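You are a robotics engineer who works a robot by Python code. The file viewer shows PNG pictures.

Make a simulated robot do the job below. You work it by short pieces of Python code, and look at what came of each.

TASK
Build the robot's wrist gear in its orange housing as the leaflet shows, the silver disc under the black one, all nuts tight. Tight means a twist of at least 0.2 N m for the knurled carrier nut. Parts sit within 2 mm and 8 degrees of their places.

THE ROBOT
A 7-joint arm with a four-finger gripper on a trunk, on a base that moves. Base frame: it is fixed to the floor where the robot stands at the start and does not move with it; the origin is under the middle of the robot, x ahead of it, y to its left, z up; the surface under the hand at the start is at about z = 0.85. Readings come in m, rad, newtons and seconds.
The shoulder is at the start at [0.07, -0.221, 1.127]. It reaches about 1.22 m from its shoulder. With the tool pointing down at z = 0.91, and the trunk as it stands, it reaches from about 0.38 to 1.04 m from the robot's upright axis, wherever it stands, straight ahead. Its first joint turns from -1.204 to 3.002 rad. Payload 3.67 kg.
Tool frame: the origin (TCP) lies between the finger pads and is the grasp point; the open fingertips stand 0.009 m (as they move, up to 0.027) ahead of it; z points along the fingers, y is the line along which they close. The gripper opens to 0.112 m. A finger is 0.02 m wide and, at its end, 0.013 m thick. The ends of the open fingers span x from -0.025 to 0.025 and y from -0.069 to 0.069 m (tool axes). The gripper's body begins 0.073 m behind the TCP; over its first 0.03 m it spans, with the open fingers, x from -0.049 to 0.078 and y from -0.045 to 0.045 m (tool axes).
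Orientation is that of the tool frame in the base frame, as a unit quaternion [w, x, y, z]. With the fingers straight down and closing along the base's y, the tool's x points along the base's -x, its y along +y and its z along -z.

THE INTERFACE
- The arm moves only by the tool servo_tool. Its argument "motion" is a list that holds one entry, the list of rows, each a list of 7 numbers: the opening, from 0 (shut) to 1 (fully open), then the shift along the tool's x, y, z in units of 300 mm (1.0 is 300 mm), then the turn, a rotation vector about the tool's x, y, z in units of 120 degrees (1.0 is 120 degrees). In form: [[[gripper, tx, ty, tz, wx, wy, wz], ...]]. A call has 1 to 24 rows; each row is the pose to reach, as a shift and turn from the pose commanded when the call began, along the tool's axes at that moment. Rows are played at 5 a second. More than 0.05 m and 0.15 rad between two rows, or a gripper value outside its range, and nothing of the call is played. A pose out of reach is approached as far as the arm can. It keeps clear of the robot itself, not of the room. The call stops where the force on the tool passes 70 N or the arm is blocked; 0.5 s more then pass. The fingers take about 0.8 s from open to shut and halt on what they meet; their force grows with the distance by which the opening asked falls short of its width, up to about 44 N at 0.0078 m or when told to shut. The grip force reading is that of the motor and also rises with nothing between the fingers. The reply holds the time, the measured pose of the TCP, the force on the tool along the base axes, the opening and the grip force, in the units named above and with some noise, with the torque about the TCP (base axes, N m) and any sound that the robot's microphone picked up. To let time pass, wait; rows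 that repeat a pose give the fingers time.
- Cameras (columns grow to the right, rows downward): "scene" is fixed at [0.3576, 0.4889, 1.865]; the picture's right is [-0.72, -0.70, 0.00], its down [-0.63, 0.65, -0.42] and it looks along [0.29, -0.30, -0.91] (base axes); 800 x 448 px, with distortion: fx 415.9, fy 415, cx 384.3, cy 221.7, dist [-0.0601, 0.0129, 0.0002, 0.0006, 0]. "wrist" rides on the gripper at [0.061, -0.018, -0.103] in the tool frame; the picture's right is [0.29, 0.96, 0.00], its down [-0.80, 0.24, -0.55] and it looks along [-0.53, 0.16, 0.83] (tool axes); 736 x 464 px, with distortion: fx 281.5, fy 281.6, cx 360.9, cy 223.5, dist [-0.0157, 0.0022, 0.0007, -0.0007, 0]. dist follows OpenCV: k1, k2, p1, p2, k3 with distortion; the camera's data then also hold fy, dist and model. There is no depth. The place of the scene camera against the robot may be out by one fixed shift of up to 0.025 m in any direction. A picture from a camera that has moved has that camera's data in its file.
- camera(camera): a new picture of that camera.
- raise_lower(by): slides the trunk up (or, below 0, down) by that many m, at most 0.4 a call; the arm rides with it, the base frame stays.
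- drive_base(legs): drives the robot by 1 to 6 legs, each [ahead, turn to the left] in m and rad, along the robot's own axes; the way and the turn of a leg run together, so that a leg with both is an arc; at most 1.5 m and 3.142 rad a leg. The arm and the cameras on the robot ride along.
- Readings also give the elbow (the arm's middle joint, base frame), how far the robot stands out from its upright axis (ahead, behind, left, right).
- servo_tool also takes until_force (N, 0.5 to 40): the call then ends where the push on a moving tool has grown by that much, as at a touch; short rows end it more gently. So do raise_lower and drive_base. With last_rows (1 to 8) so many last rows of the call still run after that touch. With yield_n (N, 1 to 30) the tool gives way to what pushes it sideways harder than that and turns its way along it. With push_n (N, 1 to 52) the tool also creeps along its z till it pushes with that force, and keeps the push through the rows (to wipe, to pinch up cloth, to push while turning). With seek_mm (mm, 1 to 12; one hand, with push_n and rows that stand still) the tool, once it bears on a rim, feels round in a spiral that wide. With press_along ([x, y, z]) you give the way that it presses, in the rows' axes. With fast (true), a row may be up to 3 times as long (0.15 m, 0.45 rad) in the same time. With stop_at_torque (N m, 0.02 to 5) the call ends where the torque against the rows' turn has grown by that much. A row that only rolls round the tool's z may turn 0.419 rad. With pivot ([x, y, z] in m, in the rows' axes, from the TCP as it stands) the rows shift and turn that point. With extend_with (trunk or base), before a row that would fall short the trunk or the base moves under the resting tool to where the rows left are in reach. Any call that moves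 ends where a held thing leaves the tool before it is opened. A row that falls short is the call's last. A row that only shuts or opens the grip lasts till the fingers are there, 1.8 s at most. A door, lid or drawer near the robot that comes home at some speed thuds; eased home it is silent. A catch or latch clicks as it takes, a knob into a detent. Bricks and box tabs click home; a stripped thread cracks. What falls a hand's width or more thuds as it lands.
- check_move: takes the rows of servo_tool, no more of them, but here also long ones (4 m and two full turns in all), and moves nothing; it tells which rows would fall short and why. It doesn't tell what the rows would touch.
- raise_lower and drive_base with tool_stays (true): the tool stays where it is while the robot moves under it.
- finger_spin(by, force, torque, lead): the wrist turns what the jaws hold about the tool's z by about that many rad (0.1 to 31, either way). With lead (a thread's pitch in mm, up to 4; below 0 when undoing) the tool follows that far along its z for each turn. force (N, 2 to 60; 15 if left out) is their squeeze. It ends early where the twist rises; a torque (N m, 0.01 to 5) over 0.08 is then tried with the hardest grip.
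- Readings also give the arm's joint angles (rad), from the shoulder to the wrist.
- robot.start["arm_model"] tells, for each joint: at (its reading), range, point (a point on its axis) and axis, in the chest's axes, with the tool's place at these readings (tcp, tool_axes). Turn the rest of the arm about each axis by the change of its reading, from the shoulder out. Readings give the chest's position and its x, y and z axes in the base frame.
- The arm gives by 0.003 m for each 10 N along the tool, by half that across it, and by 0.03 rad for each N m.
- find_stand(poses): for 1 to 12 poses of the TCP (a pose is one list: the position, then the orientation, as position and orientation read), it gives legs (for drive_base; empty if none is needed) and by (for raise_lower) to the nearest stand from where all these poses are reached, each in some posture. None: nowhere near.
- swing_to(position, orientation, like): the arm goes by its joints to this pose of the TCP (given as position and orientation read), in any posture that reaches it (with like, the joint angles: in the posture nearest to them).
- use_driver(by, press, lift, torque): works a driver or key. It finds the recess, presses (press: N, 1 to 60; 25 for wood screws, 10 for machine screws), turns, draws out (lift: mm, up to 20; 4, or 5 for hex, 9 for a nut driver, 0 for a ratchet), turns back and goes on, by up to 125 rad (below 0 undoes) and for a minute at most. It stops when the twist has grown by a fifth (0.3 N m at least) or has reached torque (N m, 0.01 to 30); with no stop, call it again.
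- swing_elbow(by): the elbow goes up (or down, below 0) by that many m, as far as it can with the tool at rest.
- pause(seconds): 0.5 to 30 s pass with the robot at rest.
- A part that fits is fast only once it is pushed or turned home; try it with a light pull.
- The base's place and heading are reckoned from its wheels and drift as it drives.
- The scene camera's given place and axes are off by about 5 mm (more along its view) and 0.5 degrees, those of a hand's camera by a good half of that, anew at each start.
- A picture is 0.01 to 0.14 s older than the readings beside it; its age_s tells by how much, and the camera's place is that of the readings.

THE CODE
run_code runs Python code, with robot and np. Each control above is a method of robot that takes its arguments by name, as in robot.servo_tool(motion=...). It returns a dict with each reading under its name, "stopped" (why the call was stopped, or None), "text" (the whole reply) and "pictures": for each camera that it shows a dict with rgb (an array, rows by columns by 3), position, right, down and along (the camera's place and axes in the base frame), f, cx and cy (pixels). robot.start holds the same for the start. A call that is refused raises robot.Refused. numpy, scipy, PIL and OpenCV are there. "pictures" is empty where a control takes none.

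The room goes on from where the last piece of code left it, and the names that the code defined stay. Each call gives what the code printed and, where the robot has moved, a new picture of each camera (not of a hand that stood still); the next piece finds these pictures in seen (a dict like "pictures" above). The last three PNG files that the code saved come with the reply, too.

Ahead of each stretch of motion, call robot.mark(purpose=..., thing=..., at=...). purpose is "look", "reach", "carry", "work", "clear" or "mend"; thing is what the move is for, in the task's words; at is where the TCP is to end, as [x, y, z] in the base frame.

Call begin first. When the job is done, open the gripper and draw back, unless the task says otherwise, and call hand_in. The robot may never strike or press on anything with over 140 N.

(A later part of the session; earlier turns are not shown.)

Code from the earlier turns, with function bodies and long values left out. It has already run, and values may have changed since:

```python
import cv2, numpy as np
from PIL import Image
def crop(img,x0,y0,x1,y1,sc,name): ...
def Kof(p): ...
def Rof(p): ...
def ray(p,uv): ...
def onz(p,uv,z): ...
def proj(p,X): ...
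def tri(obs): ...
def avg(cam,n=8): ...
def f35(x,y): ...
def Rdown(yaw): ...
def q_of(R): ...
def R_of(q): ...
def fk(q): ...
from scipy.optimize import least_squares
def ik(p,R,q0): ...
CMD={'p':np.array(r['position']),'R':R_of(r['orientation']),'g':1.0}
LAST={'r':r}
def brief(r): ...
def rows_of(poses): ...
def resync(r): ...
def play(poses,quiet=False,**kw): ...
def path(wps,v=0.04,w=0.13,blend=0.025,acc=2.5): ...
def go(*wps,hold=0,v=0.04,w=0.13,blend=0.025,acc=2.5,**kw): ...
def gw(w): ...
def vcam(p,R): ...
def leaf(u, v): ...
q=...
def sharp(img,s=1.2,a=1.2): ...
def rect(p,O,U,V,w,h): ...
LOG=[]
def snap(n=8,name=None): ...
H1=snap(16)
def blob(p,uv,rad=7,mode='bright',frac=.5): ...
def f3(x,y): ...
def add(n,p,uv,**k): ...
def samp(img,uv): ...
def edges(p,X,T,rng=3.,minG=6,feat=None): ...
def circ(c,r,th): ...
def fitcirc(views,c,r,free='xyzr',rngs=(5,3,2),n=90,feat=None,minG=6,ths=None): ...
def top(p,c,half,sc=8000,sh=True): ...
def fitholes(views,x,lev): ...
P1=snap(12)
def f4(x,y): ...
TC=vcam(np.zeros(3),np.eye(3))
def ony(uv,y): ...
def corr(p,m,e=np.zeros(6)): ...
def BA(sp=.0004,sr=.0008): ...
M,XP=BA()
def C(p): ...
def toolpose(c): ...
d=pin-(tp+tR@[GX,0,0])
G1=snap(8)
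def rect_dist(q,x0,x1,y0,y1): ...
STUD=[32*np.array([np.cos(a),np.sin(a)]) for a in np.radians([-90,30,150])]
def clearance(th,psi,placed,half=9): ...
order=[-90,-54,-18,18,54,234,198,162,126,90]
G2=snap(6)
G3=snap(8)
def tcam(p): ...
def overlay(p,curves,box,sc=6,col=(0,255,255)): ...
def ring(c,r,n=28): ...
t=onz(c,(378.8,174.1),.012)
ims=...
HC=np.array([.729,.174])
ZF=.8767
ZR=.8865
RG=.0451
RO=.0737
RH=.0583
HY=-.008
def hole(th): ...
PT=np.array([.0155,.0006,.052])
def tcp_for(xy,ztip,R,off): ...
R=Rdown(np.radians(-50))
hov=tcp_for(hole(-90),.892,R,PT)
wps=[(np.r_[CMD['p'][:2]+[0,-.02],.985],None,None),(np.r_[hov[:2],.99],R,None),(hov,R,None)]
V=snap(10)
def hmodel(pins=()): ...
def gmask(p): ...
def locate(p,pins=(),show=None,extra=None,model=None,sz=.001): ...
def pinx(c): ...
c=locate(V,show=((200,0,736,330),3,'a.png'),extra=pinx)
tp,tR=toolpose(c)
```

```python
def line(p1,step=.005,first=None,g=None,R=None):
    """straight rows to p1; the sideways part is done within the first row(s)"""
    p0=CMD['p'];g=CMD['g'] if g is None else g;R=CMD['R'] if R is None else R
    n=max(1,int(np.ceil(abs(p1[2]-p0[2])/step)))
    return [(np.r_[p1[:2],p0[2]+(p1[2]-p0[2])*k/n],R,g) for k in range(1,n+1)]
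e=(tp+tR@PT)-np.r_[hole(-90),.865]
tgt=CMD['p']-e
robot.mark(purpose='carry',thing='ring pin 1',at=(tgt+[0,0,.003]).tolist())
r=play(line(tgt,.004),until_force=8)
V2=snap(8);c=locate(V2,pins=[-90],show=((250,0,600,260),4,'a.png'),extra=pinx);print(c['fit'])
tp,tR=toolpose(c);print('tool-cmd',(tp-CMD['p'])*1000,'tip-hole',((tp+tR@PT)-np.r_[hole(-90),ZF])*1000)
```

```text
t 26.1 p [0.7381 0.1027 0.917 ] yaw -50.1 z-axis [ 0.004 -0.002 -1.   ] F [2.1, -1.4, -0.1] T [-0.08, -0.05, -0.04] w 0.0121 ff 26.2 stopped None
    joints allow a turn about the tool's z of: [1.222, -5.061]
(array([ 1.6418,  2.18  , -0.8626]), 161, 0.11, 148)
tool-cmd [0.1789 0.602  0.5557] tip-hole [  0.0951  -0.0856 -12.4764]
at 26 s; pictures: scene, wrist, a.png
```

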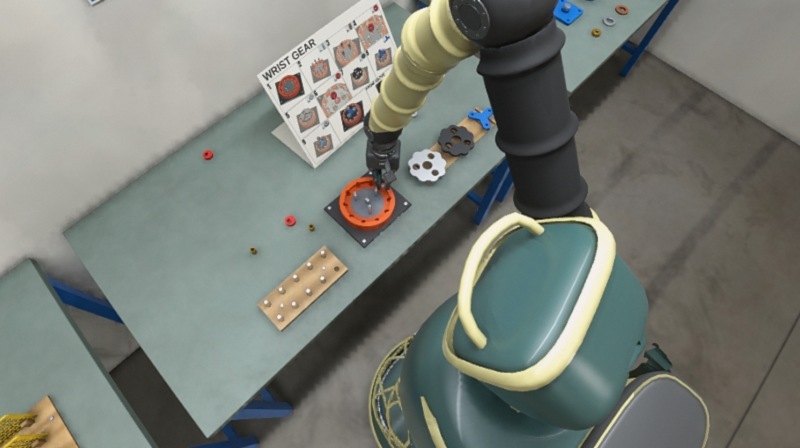

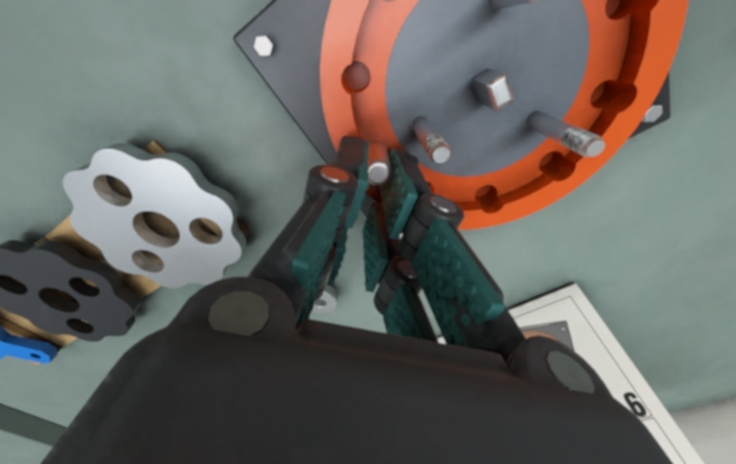

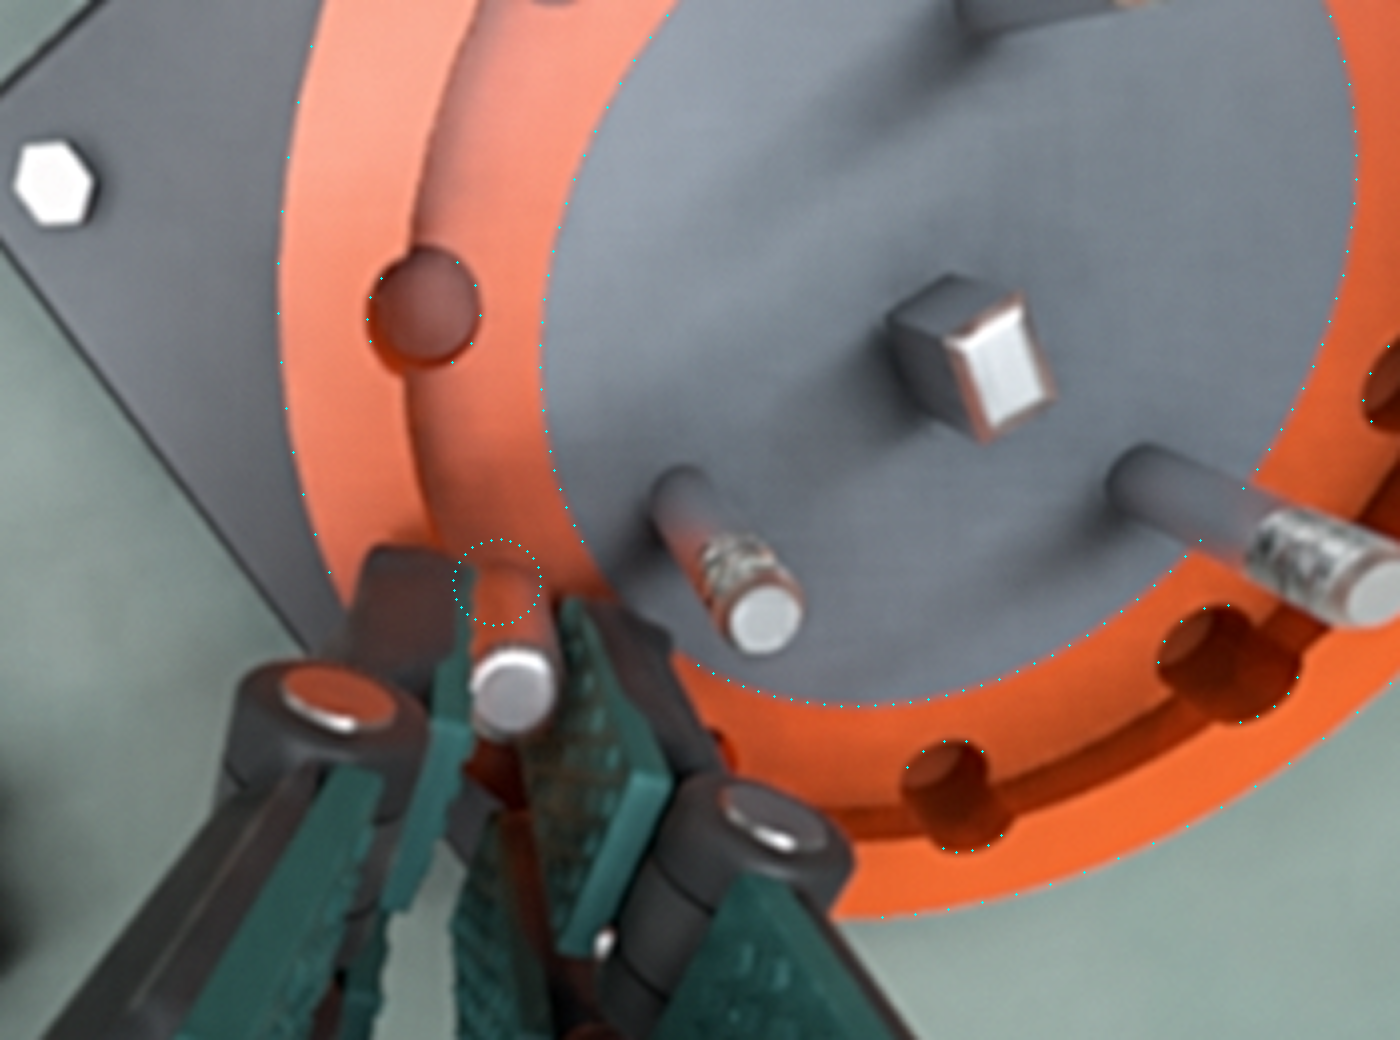

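```python
ims=[]
for dep in (.010,.013,.016):
    ims.append(overlay(c,[ring(np.r_[hole(t),ZF-dep],.0062,20) for t in (-18,18,54)],(465,135,595,225),9)[:, :])
Image.fromarray(np.vstack(ims)[::1]).resize((819,1701)).save('a.png')
```

```text
at 26 s; pictures: a.png
```

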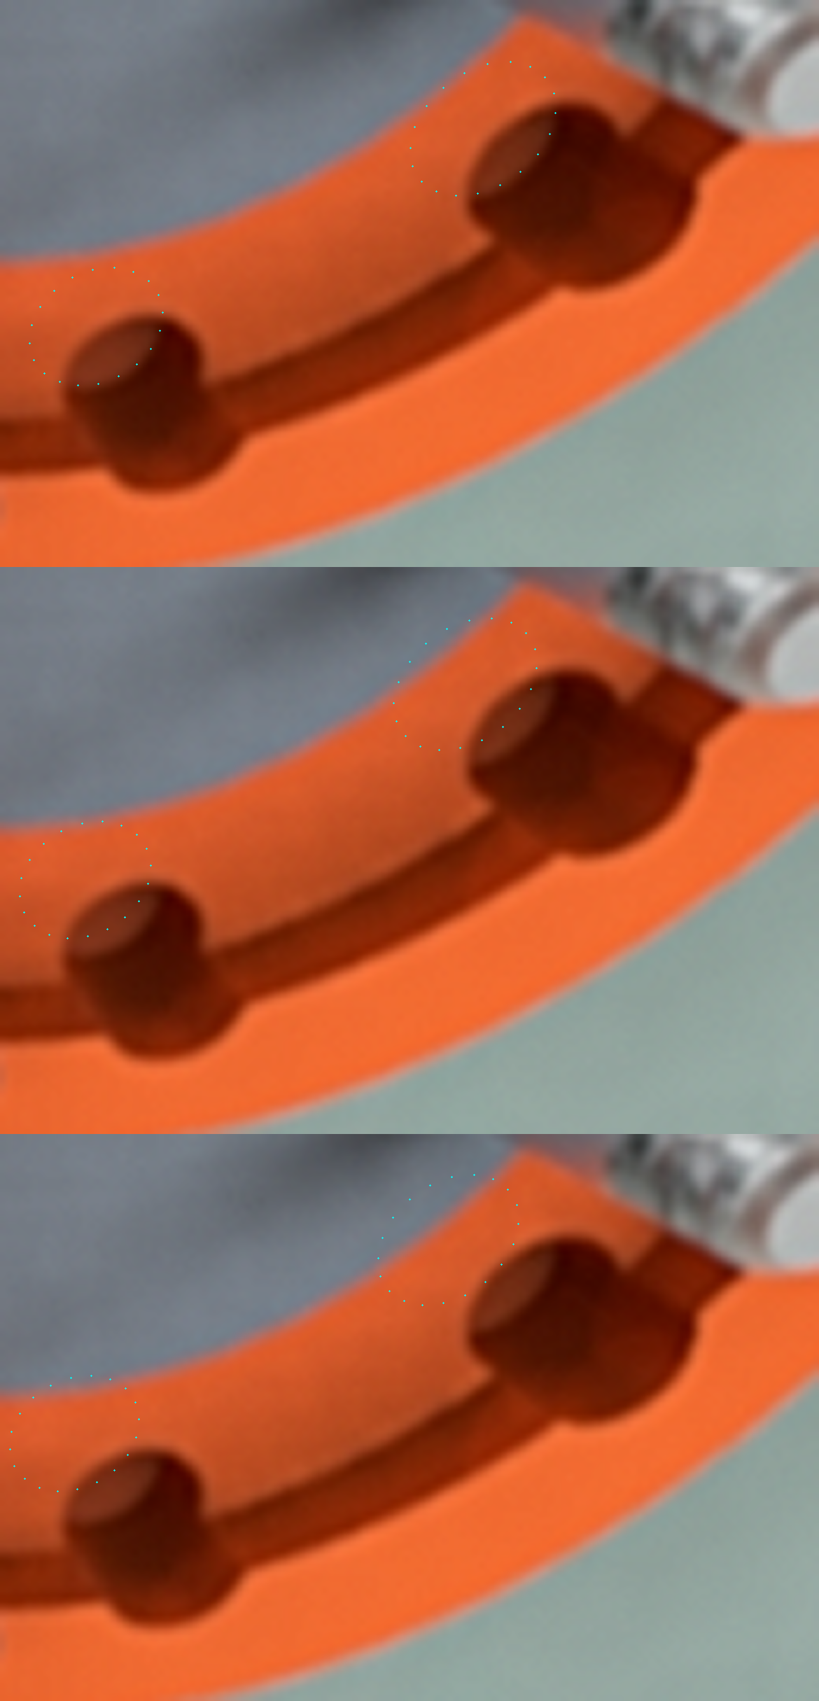

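```python
robot.mark(purpose='work',thing='ring pin 1',at=(CMD['p']-[0,0,.002]).tolist())
p_before=CMD['p'].copy()
r=play(line(CMD['p']-[0,0,.0035],.0012),until_force=5)
V3=snap(8);c=locate(V3,pins=[-90],show=((300,90,460,220),7,'a.png'),extra=pinx);print(c['fit'])
tp,tR=toolpose(c);print(tp,'tool-cmd',(tp-CMD['p'])*1000,'tip-hole',((tp+tR@PT)-np.r_[hole(-90),ZF])*1000)
```

```text
t 27.1 p [0.7382 0.1026 0.917 ] yaw -50.1 z-axis [ 0.002 -0.001 -1.   ] F [-0.1, -1.4, -0.2] T [0.0, 0.03, 0.01] w 0.0121 ff 26.0 stopped stopped in row 3: the force on the tool changed by as much as was asked; the commanded pose now lies on the row's line, as far along as the tool got
    joints allow a turn about the tool's z of: [1.222, -5.061] | stopped in row 3: the force on the tool changed by as much as was asked; the commanded pose now lies on the row's line, as far along as the tool got
(array([ 1.5416,  2.2446, -0.7856]), 157, 0.11, 145)
[0.7382 0.1033 0.9163] tool-cmd [ 0.0326  0.6743 -0.7425] tip-hole [  0.0716  -0.1246 -12.4095]
at 27 s; pictures: scene, wrist, a.png
```

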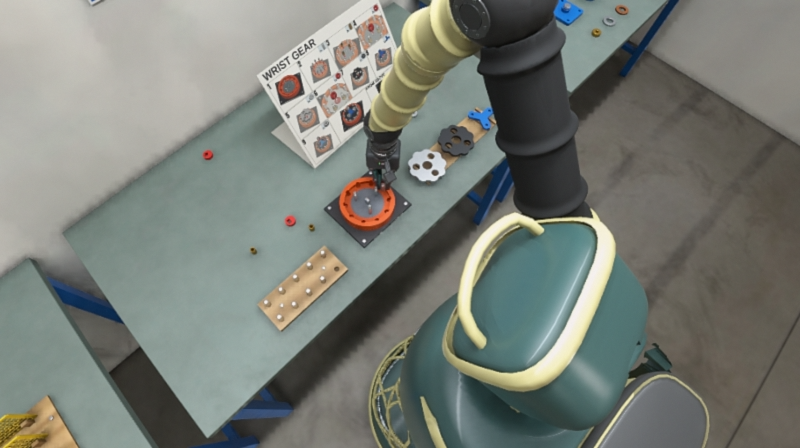

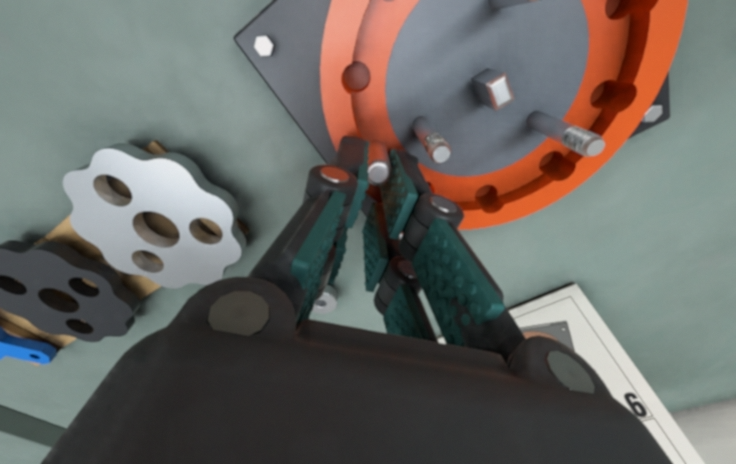

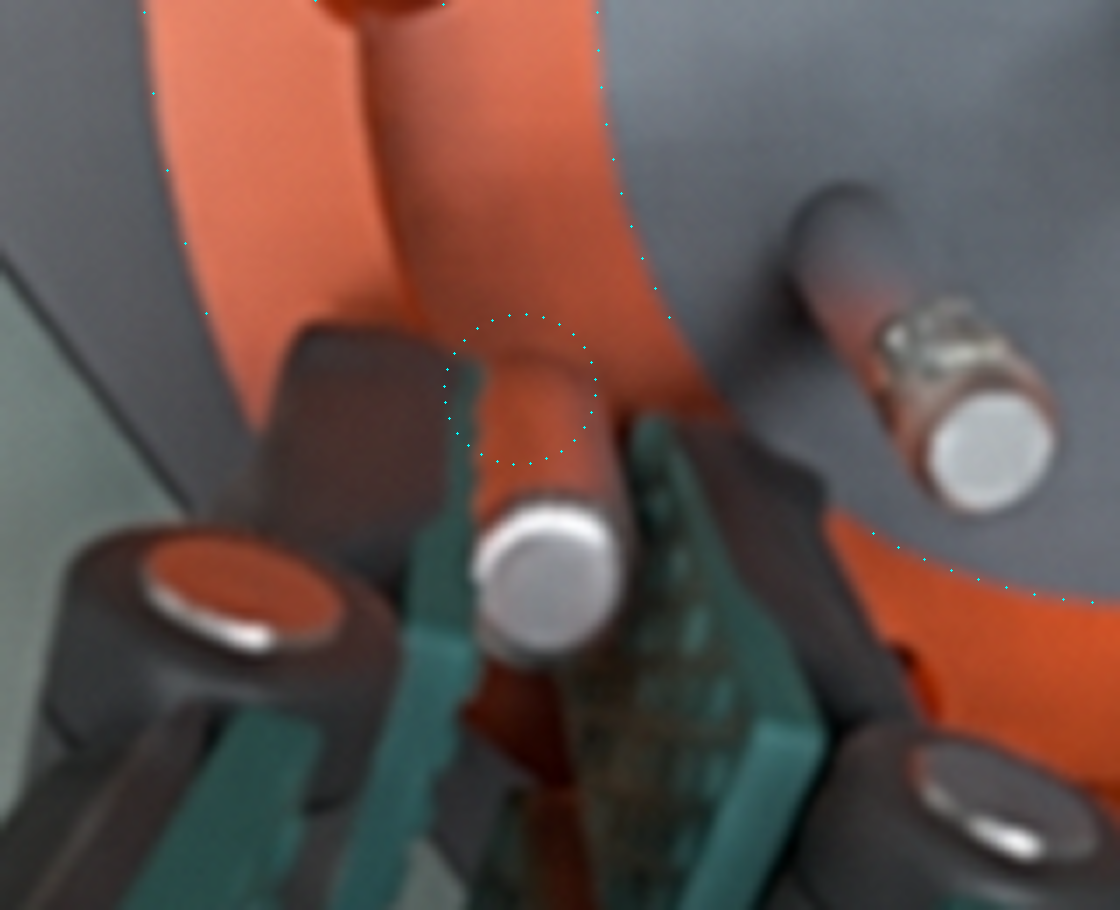

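```python
CMD['p']=np.r_[p_before[:2],.9158];CMD['R']=Rdown(np.radians(-50))
def play(poses,quiet=False,**kw):
    r=None
    for i in range(0,len(poses),24):
        ch=poses[i:i+24];p0,R0=CMD['p'].copy(),CMD['R'].copy()
        r=robot.servo_tool(motion=[rows_of(ch)],**kw); LAST['r']=r
        CMD['g']=ch[-1][2]
        if r['stopped'] and 'lies on the row' in r['stopped']:
            import re
            k=int(re.search(r'row (\d+)',r['stopped']).group(1))-1
            m=np.array(r['position'])-[0,0,.0007];best=None
            seq=[(p0,R0,ch[0][2])]+list(ch)
            for j in range(max(0,k-3),min(k+1,len(ch))):
                a,b=seq[j][0],seq[j+1][0];L=np.dot(b-a,b-a)
                t=np.clip(np.dot(m-a,b-a)/L,-1 if j==0 else 0,1) if L>1e-12 else 1;q=a+t*(b-a)
                if best is None or np.linalg.norm(q-m)<best[0]: best=(np.linalg.norm(q-m),q,seq[j+1][1],seq[j+1][2])
            CMD['p'],CMD['R'],CMD['g']=best[1],best[2],best[3];break
        if r['stopped'] or 'push_n' in kw or 'yield_n' in kw:
            resync(r); break
        CMD['p'],CMD['R']=np.array(ch[-1][0],float),ch[-1][1]
    if not quiet: brief(r)
    return r
def brief(r):
    R=R_of(r['orientation'])
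    print('t',r['time_s'],'p',np.array(r['position']),'yaw %.1f'%np.degrees(np.arctan2(-R[1,0],-R[0,0])),'zax',R[:2,2].round(3),'F',r['wrist_force'],'T',r['wrist_torque'],'w',r['gripper_width'],'ff',r['finger_force'],'stop:',r['stopped'] and r['stopped'][:70])
    known=('time_s','position','orientation','wrist_force','wrist_torque','gripper_width','finger_force','joint angles','elbow','trunk','robot x','stands','chest','at ','joints allow','stopped in row')
    ex=[l for l in r['text'].split('\n') if not l.startswith(known)]
    if ex: print('   ',' | '.join(ex))
def rackpin(n): return np.array([.6569,.3552])+int(n[1])*np.array([.00036,.045])+(n[0]=='F')*np.array([.05,-.0004])
def release(w,thing,up):
    robot.mark(purpose='clear',thing=thing,at=np.r_[CMD['p'][:2],up].tolist())
    return play([(CMD['p'],CMD['R'],gw(w))],quiet=True)
def reach_pin(n,yaw,thing):
    R=Rdown(np.radians(yaw));t=np.r_[rackpin(n)-(R@[.0155,.0004,0])[:2],.899]
    robot.mark(purpose='reach',thing=thing,at=t.tolist())
    r=go((np.r_[CMD['p'][:2],.972],None,None),(np.r_[t[:2],.96],R,gw(.024)),(t+[0,0,.02],R,None),(t,R,None),v=.035,blend=.02,acc=3)
    g=snap(6);c=tcam(g)
    return g,overlay(c,[ring([.0155,.0006,.012],.0048)],(335,115,425,205),6)
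release(.019,'ring pin 1',.97)
g,im=reach_pin('N1',0,'ring pin 2');Image.fromarray(im).save('a.png')
```

```text
t 31.5 p [0.6729 0.3993 0.9011] yaw -0.0 zax [0.004 0.002] F [0.2, 0.0, 0.2] T [0.03, 0.01, 0.01] w 0.0226 ff 0.0 stop: None
at 31 s; pictures: scene, wrist, a.png
```

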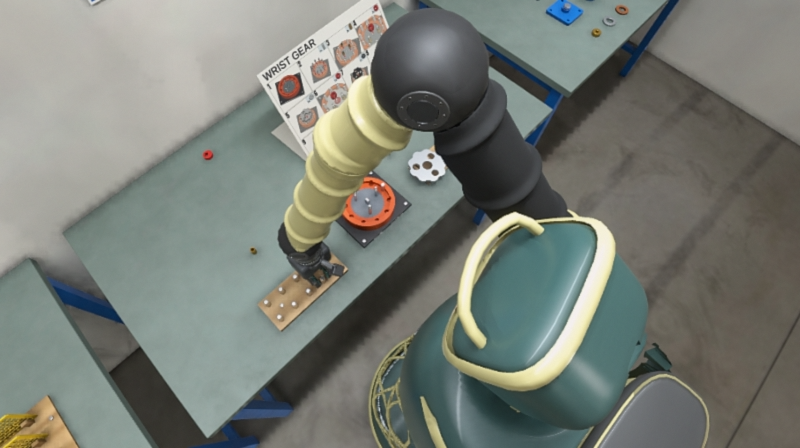

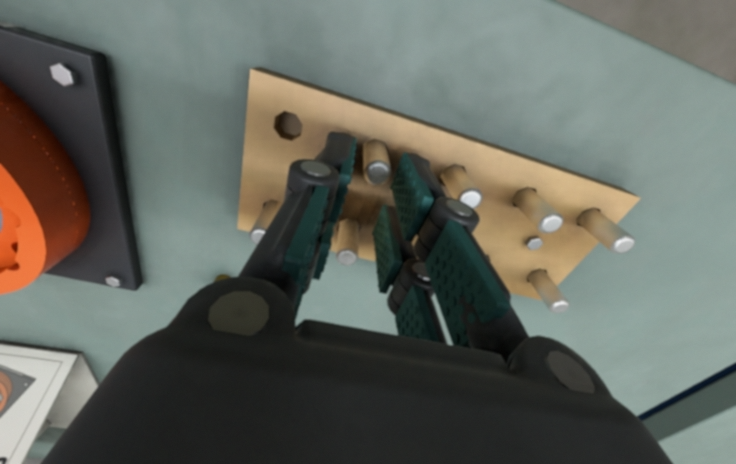

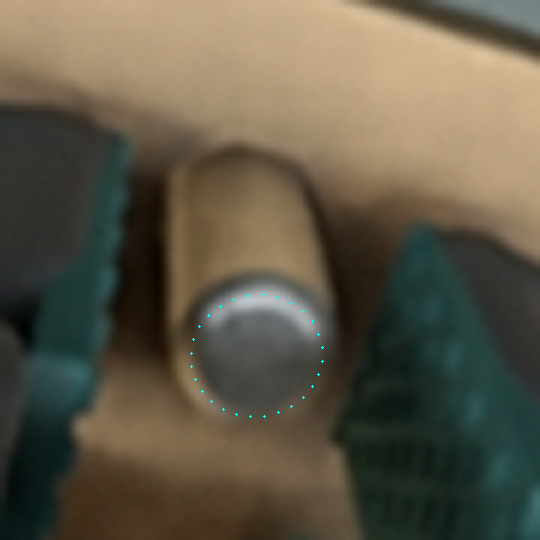

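```python
PLACED=[-90]
OFF=np.array([.0001,.0006,.001])
def carry_pin(th,yaw,thing):
    robot.mark(purpose='reach',thing=thing,at=CMD['p'].tolist())
    r=play([(CMD['p'],CMD['R'],gw(.006))],quiet=True)
    assert .0105<r['gripper_width']<.0135,r['text']
    R=Rdown(np.radians(yaw));hov=tcp_for(hole(th),.892,R,PT)-OFF
    robot.mark(purpose='carry',thing=thing,at=(hov-[0,0,.027]).tolist())
    p=CMD['p'];R0=CMD['R']
    r=go((np.r_[p[:2],.93],R0,None),(np.r_[p[:2],.985],R0,None),(np.r_[hov[:2],.99],R,None),(hov+[0,0,.018],R,None),(hov,R,None),v=.035,blend=.025,acc=3)
    V=snap(8);c=locate(V,pins=PLACED);tp,tR=toolpose(c)
    e=(tp+tR@PT)-np.r_[hole(th),ZR]
    print('fit',c['fit'],'tool-cmd',(tp-CMD['p'])*1000,'tip-hole',e*1000)
    return c,e,overlay(c,pinx(c)+[tp+ring(PT-[0,0,.04],.0048)@tR.T,ring(np.r_[hole(th),ZF],.0061)],(335,105,425,195),6)
def seat_pin(th,e,thing):
    tgt=CMD['p']-e-[0,0,ZR-.8615]
    r=play(line(tgt,.0045),until_force=6)
    V=snap(6);c=locate(V,pins=PLACED+[th]);tp,tR=toolpose(c);e=(tp+tR@PT)-np.r_[hole(th),ZF]
    print('fit',c['fit'],'cmd z %.4f'%CMD['p'][2],'tip-floor',e*1000)
    ok=e[2]<-.0108
    if ok: PLACED.append(th)
    return ok,overlay(c,[tp+ring(PT-[0,0,.04],.0048)@tR.T],(335,105,425,195),6)
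c,e,im=carry_pin(-54,0,'ring pin 2');Image.fromarray(im).save('a.png')
```

```text
t 36.7 p [0.7774 0.1272 0.9447] yaw -0.0 zax [0.004 0.002] F [-0.4, 0.1, -0.3] T [-0.02, 0.0, 0.01] w 0.0121 ff 26.0 stop: None
fit (array([ 1.2318, -0.335 ,  0.1414]), 185, 0.08, 175) tool-cmd [-0.6184  0.1162  1.3539] tip-hole [-0.758  -0.581   5.8647]
at 37 s; pictures: scene, wrist, a.png
```

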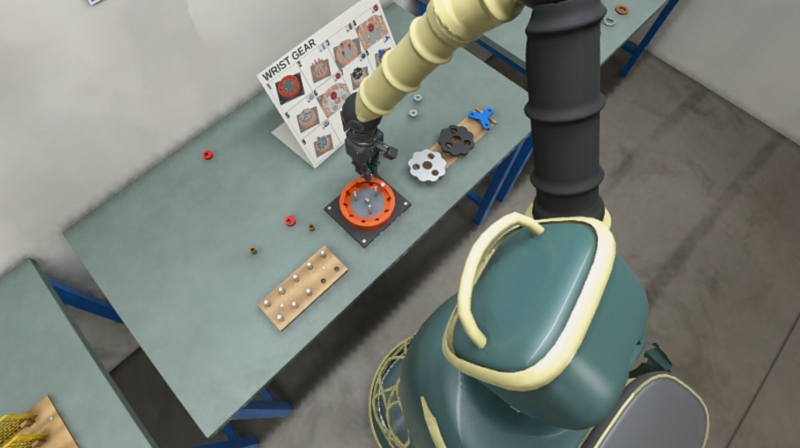

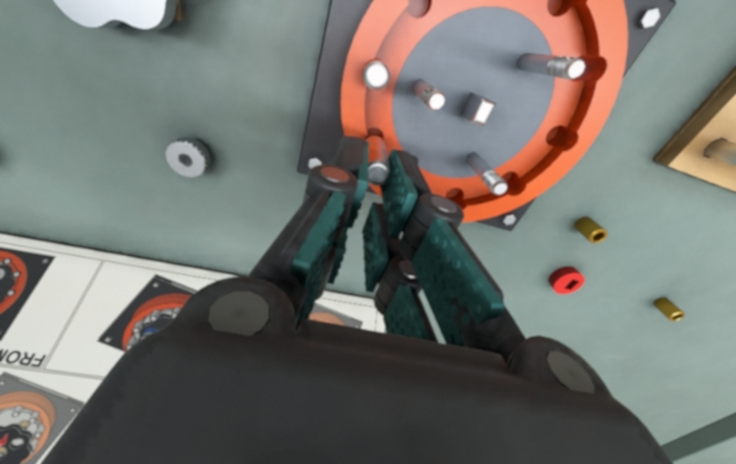

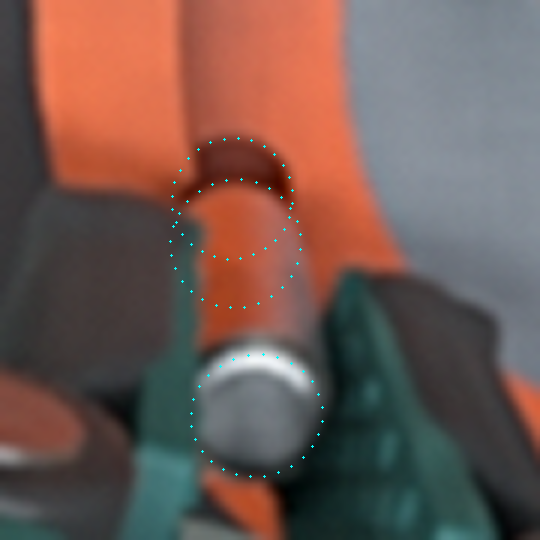

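```python
ok,im0=seat_pin(-54,e,'ring pin 2'); assert ok
OFF=np.array([-.0005,.0001,.001])
release(.019,'ring pin 2',.97)
g,im1=reach_pin('N2',0,'ring pin 3')
Image.fromarray(np.hstack([im0,im1])).save('a.png')
def pin_err(g,ref):
    a=ref['rgb'][158:190,362:392].astype(np.float32).mean(2);b=g['rgb'][146:202,350:404].astype(np.float32).mean(2)
    m=cv2.matchTemplate(cv2.resize(b,None,fx=4,fy=4,interpolation=cv2.INTER_CUBIC),cv2.resize(a,None,fx=4,fy=4,interpolation=cv2.INTER_CUBIC),cv2.TM_CCOEFF_NORMED)
    _,q,_,l=cv2.minMaxLoc(m);d=np.array(l)/4-12;c=tcam(g)
    return (onz(c,np.array([377.5,174])+d,.012)-onz(c,(377.5,174),.012))[:2]*1000,q
REF=[p for p in LOG if abs(p['cp'][1]-.3998)<.002 and p['cp'][2]<.9][0]
d,q=pin_err(g,REF);print(d,q);assert np.abs(d).max()<1.5
c,e,im2=carry_pin(-18,0,'ring pin 3');Image.fromarray(np.hstack([im0,im1,im2])).save('a.png')
```

```text
t 38.9 p [0.778  0.1262 0.9161] yaw -0.0 zax [0.002 0.002] F [-1.4, -1.0, 0.9] T [-0.01, 0.04, -0.01] w 0.0121 ff 25.9 stop: stopped in row 7: the force on the tool changed by as much as was aske
fit (array([-0.9611,  0.8585,  0.3544]), 161, 0.1, 146) cmd z 0.9154 tip-floor [  0.2747   0.183  -12.4878]
t 43.2 p [0.672  0.4456 0.9008] yaw -0.1 zax [0.002 0.004] F [-0.9, 0.2, 0.1] T [0.02, -0.04, 0.02] w 0.0236 ff 0.0 stop: None
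[-0.2127 -1.5413] 0.9493403434753418
Traceback (most recent call last):
  File "code27", line 12, in <module>
    d,q=pin_err(g,REF);print(d,q);assert np.abs(d).max()<1.5
                                         ^^^^^^^^^^^^^^^^^^^
AssertionError
at 43 s; pictures: scene, wrist, a.png
```

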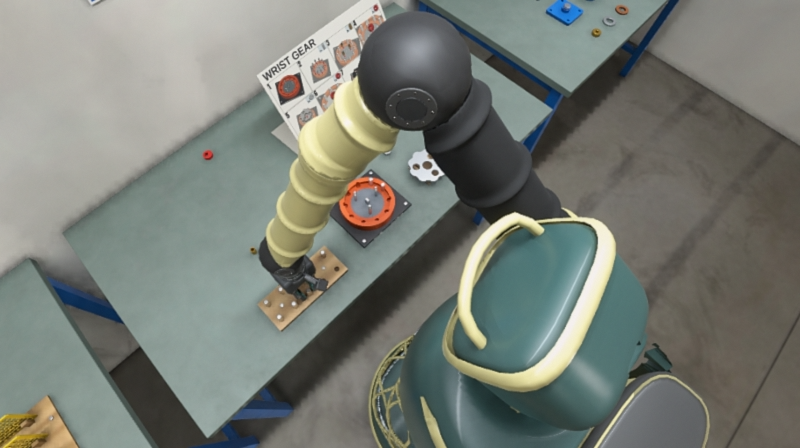

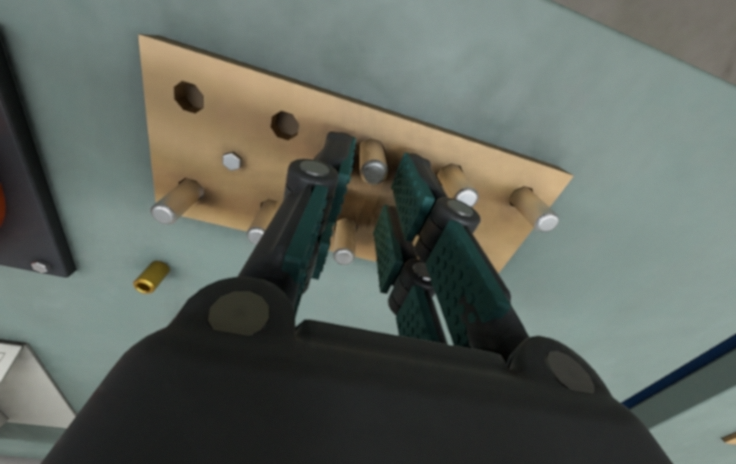

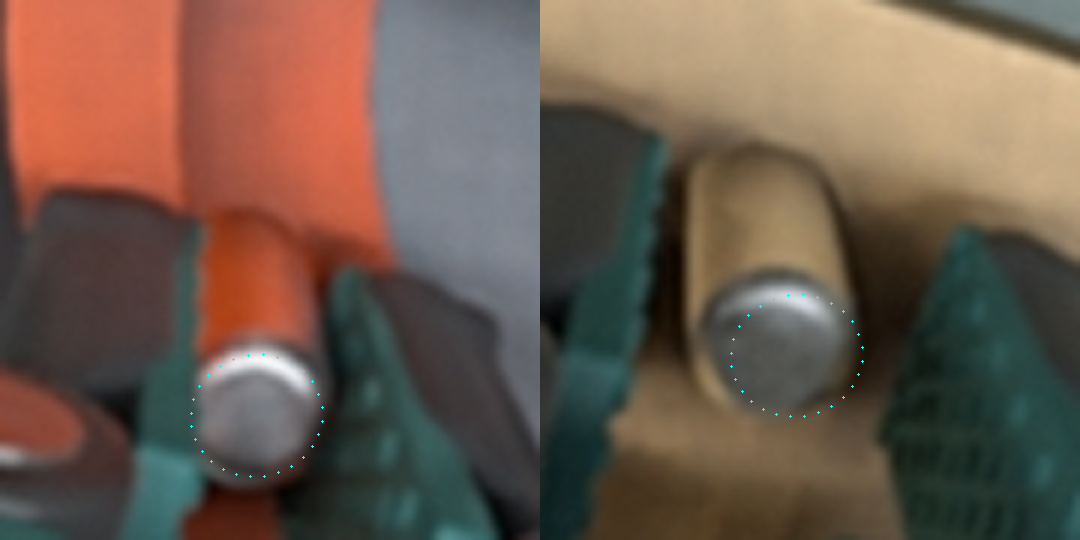

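```python
def carry_pin(th,yaw,thing,d=(0,0)):
    p=CMD['p']+CMD['R']@np.r_[np.array(d)/1000,0]
    robot.mark(purpose='reach',thing=thing,at=p.tolist())
    r=play(([(p,CMD['R'],gw(.018))] if np.abs(d).max()>.4 else [])+[(p if np.abs(d).max()>.4 else CMD['p'],CMD['R'],gw(.006))],quiet=True)
    assert .0105<r['gripper_width']<.0135,r['text']
    R=Rdown(np.radians(yaw));hov=tcp_for(hole(th),.892,R,PT)-OFF
    robot.mark(purpose='carry',thing=thing,at=(hov-[0,0,.027]).tolist())
    p=CMD['p'];R0=CMD['R']
    r=go((np.r_[p[:2],.93],R0,None),(np.r_[p[:2],.985],R0,None),(np.r_[hov[:2],.99],R,None),(hov+[0,0,.018],R,None),(hov,R,None),v=.035,blend=.025,acc=3)
    V=snap(8);c=locate(V,pins=PLACED);tp,tR=toolpose(c)
    e=(tp+tR@PT)-np.r_[hole(th),ZR]
    print('fit',c['fit'],'tool-cmd',(tp-CMD['p'])*1000,'tip-hole',e*1000,'in hand',pin_err(V,HELD))
    return c,e,overlay(c,pinx(c)+[tp+ring(PT-[0,0,.04],.0048)@tR.T,ring(np.r_[hole(th),ZF],.0061)],(335,105,425,195),6)
HELD=V
c,e,im2=carry_pin(-18,0,'ring pin 3',d);Image.fromarray(im2).save('a.png')
```

```text
t 47.6 p [0.8007 0.1568 0.9422] yaw -0.1 zax [0.002 0.004] F [0.4, 0.5, 0.1] T [0.0, -0.03, 0.0] w 0.0119 ff 24.7 stop: None
fit (array([-0.3971,  0.3554, -0.2718]), 141, 0.11, 130) tool-cmd [0.4922 0.3313 0.5682] tip-hole [0.8701 0.2247 5.1046] in hand (array([ 0.527 , -0.2901]), 0.9257558584213257)
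at 48 s; pictures: scene, wrist, a.png
```

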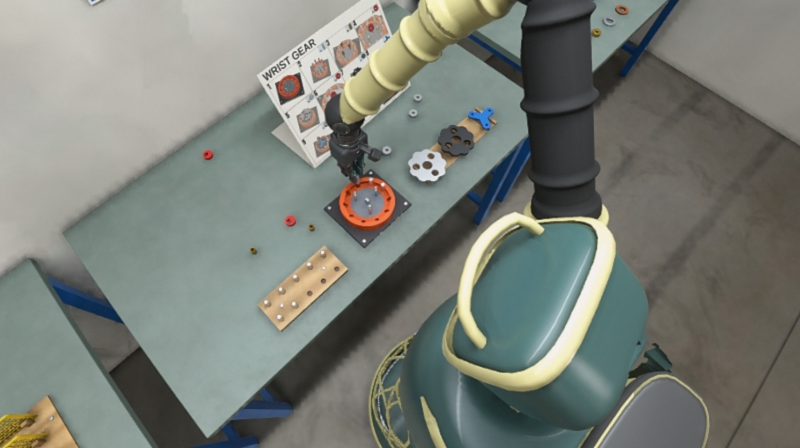

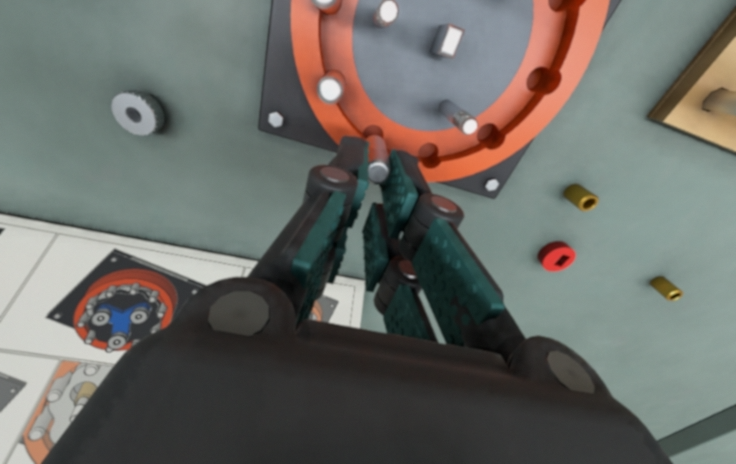

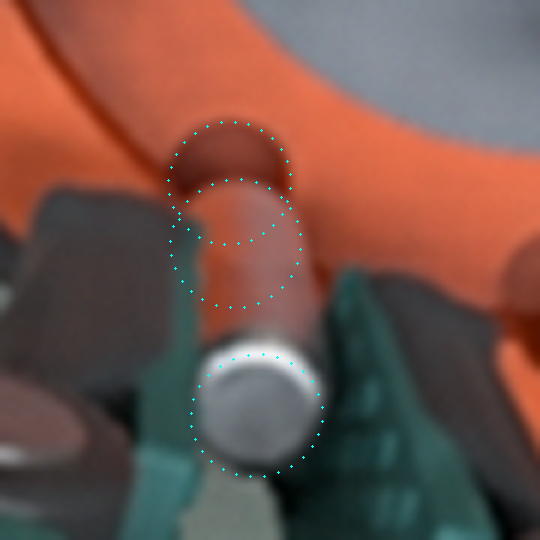

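```python
OFF=np.array([0,.0003,.001])
def reach_pin(n,yaw,thing):
    R=Rdown(np.radians(yaw));t=np.r_[rackpin(n)-(R@[.0155,.0004,0])[:2],.899]
    wps=[(np.r_[CMD['p'][:2],.972],None,None),(np.r_[t[:2],.96],R,gw(.024)),(t+[0,0,.02],R,None),(t,R,None)]
    ck=robot.check_move(motion=[rows_of([(p,CMD['R'] if Q is None else Q,CMD['g']) for p,Q,g in wps])])['text']
    assert ck.startswith('every row'),ck
    robot.mark(purpose='reach',thing=thing,at=t.tolist())
    r=go(*wps,v=.035,blend=.02,acc=3)
    assert not r['stopped']
    g=snap(6);c=tcam(g)
    return g,overlay(c,[ring([.0155,.0006,.012],.0048)],(335,115,425,205),6)
def cycle(prev_th,e,k,n,yaw_pick,th,yaw):
    ok,im0=seat_pin(prev_th,e,'ring pin %d'%(k-1));Image.fromarray(im0).save('a.png'); assert ok
    release(.019,'ring pin %d'%(k-1),.97)
    g,im1=reach_pin(n,yaw_pick,'ring pin %d'%k);Image.fromarray(np.hstack([im0,im1])).save('a.png')
    d,q=pin_err(g,REF);print('at rack',d,q);assert np.abs(d).max()<3 and q>.75
    c,e,im2=carry_pin(th,yaw,'ring pin %d'%k,d);Image.fromarray(np.hstack([im0,im1,im2])).save('a.png')
    return e
e=cycle(-18,e,4,'N3',8,18,8)
```

```text
t 49.7 p [0.7987 0.1561 0.9165] yaw -0.0 zax [0.004 0.002] F [1.7, -2.9, 2.4] T [-0.09, -0.05, 0.1] w 0.0119 ff 23.6 stop: stopped in row 7: the force on the tool changed by as much as was aske
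fit (array([ 0.1376, -1.0738,  0.1422]), 125, 0.08, 110) cmd z 0.9158 tip-floor [ -0.0958   0.2778 -12.249 ]
t 54.5 p [0.6726 0.4933 0.9014] yaw 8.0 zax [-0.003  0.008] F [-0.5, -1.1, -0.6] T [-0.02, -0.02, -0.01] w 0.0237 ff 0.1 stop: None
at rack [ 1.3695 -1.1418] 0.8973305821418762
t 59.5 p [0.7987 0.1942 0.9434] yaw 8.1 zax [0.002 0.004] F [-0.1, -0.1, -0.1] T [0.03, 0.01, 0.0] w 0.012 ff 26.1 stop: None
fit (array([ 1.6373, -1.2583, -1.2057]), 122, 0.1, 111) tool-cmd [-0.4487  0.4394  0.7205] tip-hole [-0.4071  0.2893  5.2038] in hand (array([-0.9115, -0.1598]), 0.8171141743659973)
at 59 s; pictures: scene, wrist, a.png
```

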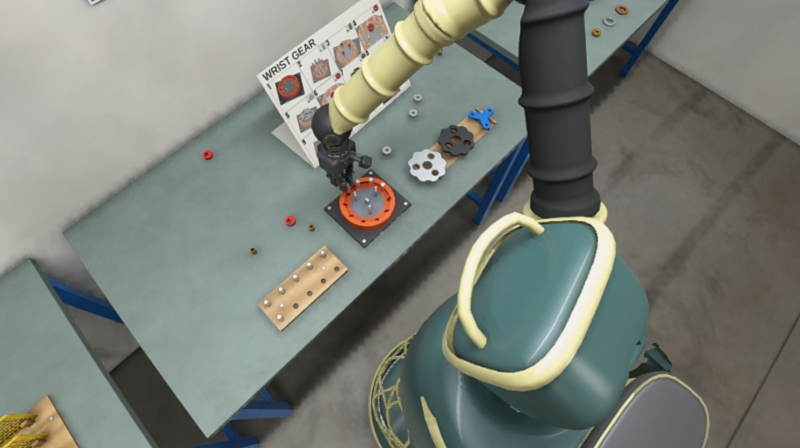

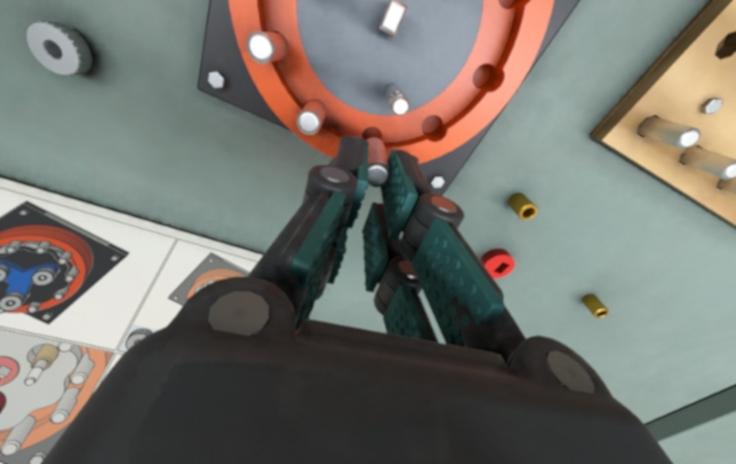

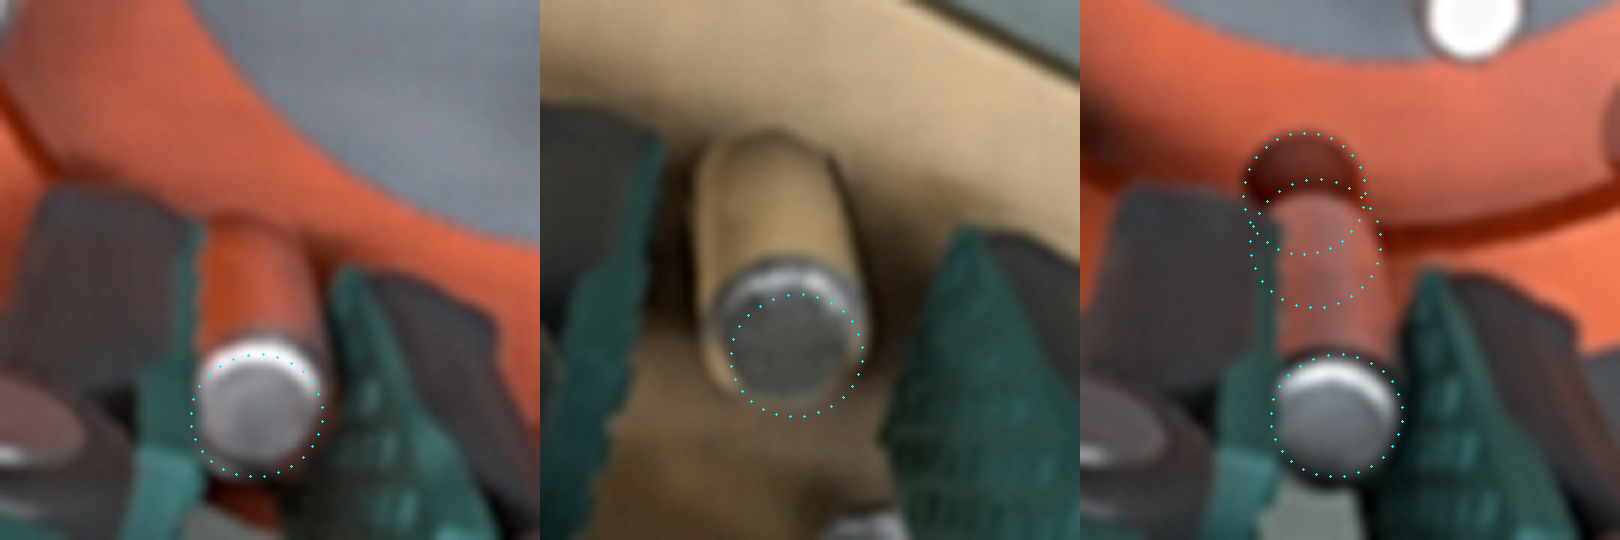

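```python
def inhand(e):
    d,q=pin_err(LOG[-1],HELD); return e+CMD['R']@[d[0]/1000,0,0] if q>.7 else e
e=cycle(18,inhand(e),5,'N4',20,54,38)
```

```text
t 61.6 p [0.7989 0.1934 0.9166] yaw 8.1 zax [0.002 0.004] F [-0.4, 0.2, 0.8] T [0.0, 0.01, 0.0] w 0.012 ff 26.2 stop: stopped in row 7: the force on the tool changed by as much as was aske
fit (array([ 0.4132,  0.6937, -0.5747]), 103, 0.09, 97) cmd z 0.9159 tip-floor [ -0.3764  -0.2862 -12.3375]
t 66.7 p [0.6729 0.5406 0.9019] yaw 19.8 zax [-0.004  0.001] F [-0.4, -0.6, 0.8] T [0.02, 0.0, 0.02] w 0.0239 ff 0.0 stop: None
at rack [ 0.8782 -0.7509] 0.7484298944473267
Traceback (most recent call last):
  File "code30", line 3, in <module>
    e=cycle(18,inhand(e),5,'N4',20,54,38)
  File "code29", line 16, in cycle
    d,q=pin_err(g,REF);print('at rack',d,q);assert np.abs(d).max()<3 and q>.75
                                                   ^^^^^^^^^^^^^^^^^^^^^^^^^^^
AssertionError
at 67 s; pictures: scene, wrist, a.png
```

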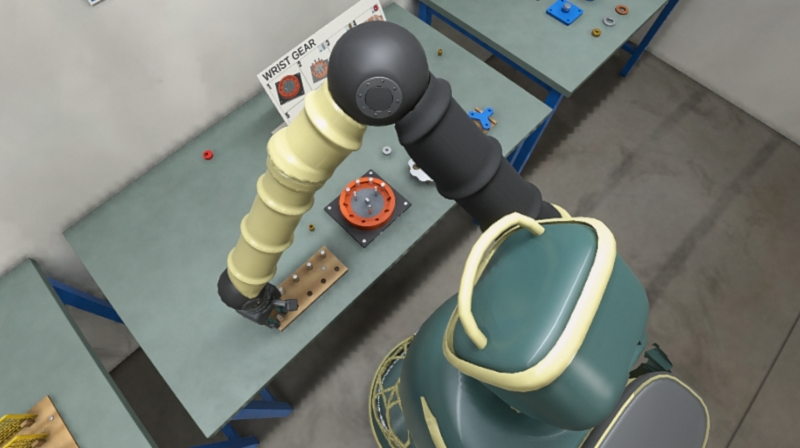

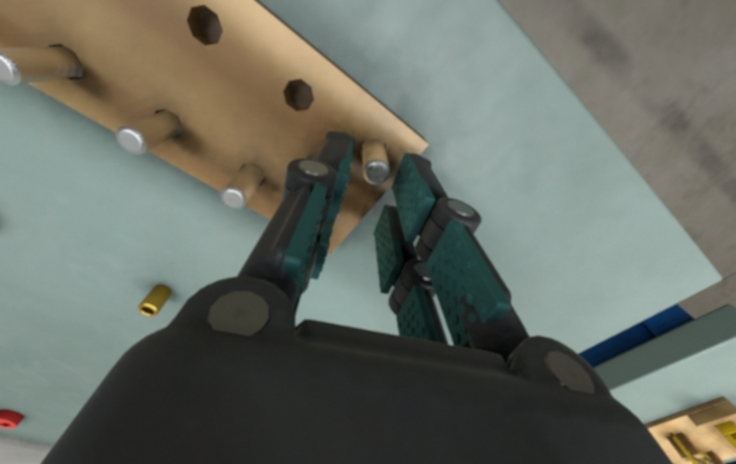

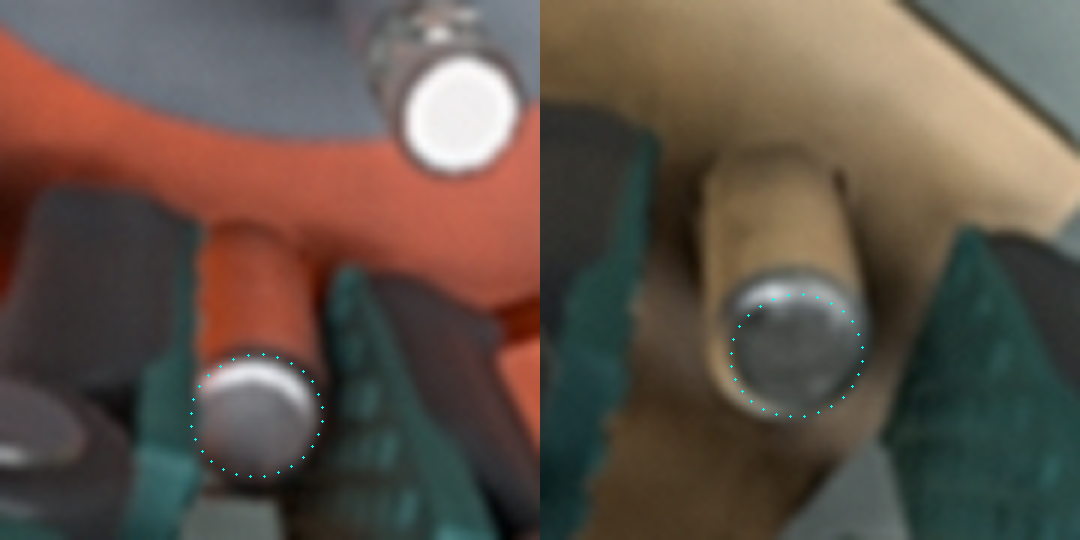

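```python
c,e,im2=carry_pin(54,38,'ring pin 5');Image.fromarray(im2).save('a.png')
def cycle(prev_th,e,k,n,yaw_pick,th,yaw):
    ok,im0=seat_pin(prev_th,e,'ring pin %d'%(k-1));Image.fromarray(im0).save('a.png'); assert ok
    release(.019,'ring pin %d'%(k-1),.97)
    g,im1=reach_pin(n,yaw_pick,'ring pin %d'%k);Image.fromarray(np.hstack([im0,im1])).save('a.png')
    d,q=pin_err(g,REF);print('at rack',d,q);assert np.abs(d).max()<3 and q>.6
    d=np.array([0,d[1]*.8 if abs(d[1])>.9 else 0])
    c,e,im2=carry_pin(th,yaw,'ring pin %d'%k,d);Image.fromarray(np.hstack([im0,im1,im2])).save('a.png')
    return e
done=[-90,-54,-18,18,54]
for th in [90,126,162,198,234]:
    print(th,[(psi,int(clearance(th,psi,done))) for psi in range(45,200,15)]);done.append(th)
done=[-90,-54,-18,18,54]
for th in [90,234,198,126,162]:
    print(th,[(psi,int(clearance(th,psi,done))) for psi in range(45,200,15)]);done.append(th)
```

```text
t 72.1 p [0.776  0.2292 0.9427] yaw 37.9 zax [0.001 0.004] F [0.2, -0.3, -0.4] T [0.0, 0.01, 0.03] w 0.012 ff 25.6 stop: None
fit (array([ 0.0844, -1.5031, -0.4037]), 119, 0.11, 109) tool-cmd [ 0.5114 -1.1106 -0.554 ] tip-hole [ 0.5667 -1.1965  3.8958] in hand (array([ 0.5892, -0.0809]), 0.7550665140151978)
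90 [(45, 1), (60, 5), (75, 5), (90, 4), (105, 6), (120, 11), (135, 16), (150, 20), (165, 17), (180, 12), (195, 3)]
126 [(45, -6), (60, -6), (75, 0), (90, 4), (105, 5), (120, 5), (135, 4), (150, 7), (165, 1), (180, 0), (195, 1)]
162 [(45, -6), (60, -6), (75, -6), (90, -6), (105, -3), (120, 2), (135, 5), (150, 5), (165, 4), (180, 7), (195, 12)]
198 [(45, -4), (60, -6), (75, -6), (90, -6), (105, -6), (120, -6), (135, -4), (150, 1), (165, 4), (180, 5), (195, 4)]
234 [(45, -4), (60, -4), (75, -2), (90, -6), (105, -6), (120, -6), (135, -6), (150, -6), (165, -6), (180, -1), (195, 3)]
90 [(45, 1), (60, 5), (75, 5), (90, 4), (105, 6), (120, 11), (135, 16), (150, 20), (165, 17), (180, 12), (195, 3)]
234 [(45, -4), (60, -4), (75, 0), (90, 4), (105, 6), (120, 6), (135, 5), (150, 9), (165, 16), (180, 19), (195, 15)]
198 [(45, -1), (60, -1), (75, -4), (90, -2), (105, 5), (120, 10), (135, 13), (150, 13), (165, 12), (180, 7), (195, 4)]
126 [(45, -6), (60, -6), (75, 0), (90, 4), (105, 5), (120, 5), (135, 4), (150, 7), (165, 1), (180, 0), (195, 1)]
162 [(45, -6), (60, -6), (75, -6), (90, -6), (105, -3), (120, 2), (135, 5), (150, 5), (165, 4), (180, 5), (195, 4)]
at 72 s; pictures: scene, wrist, a.png
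```

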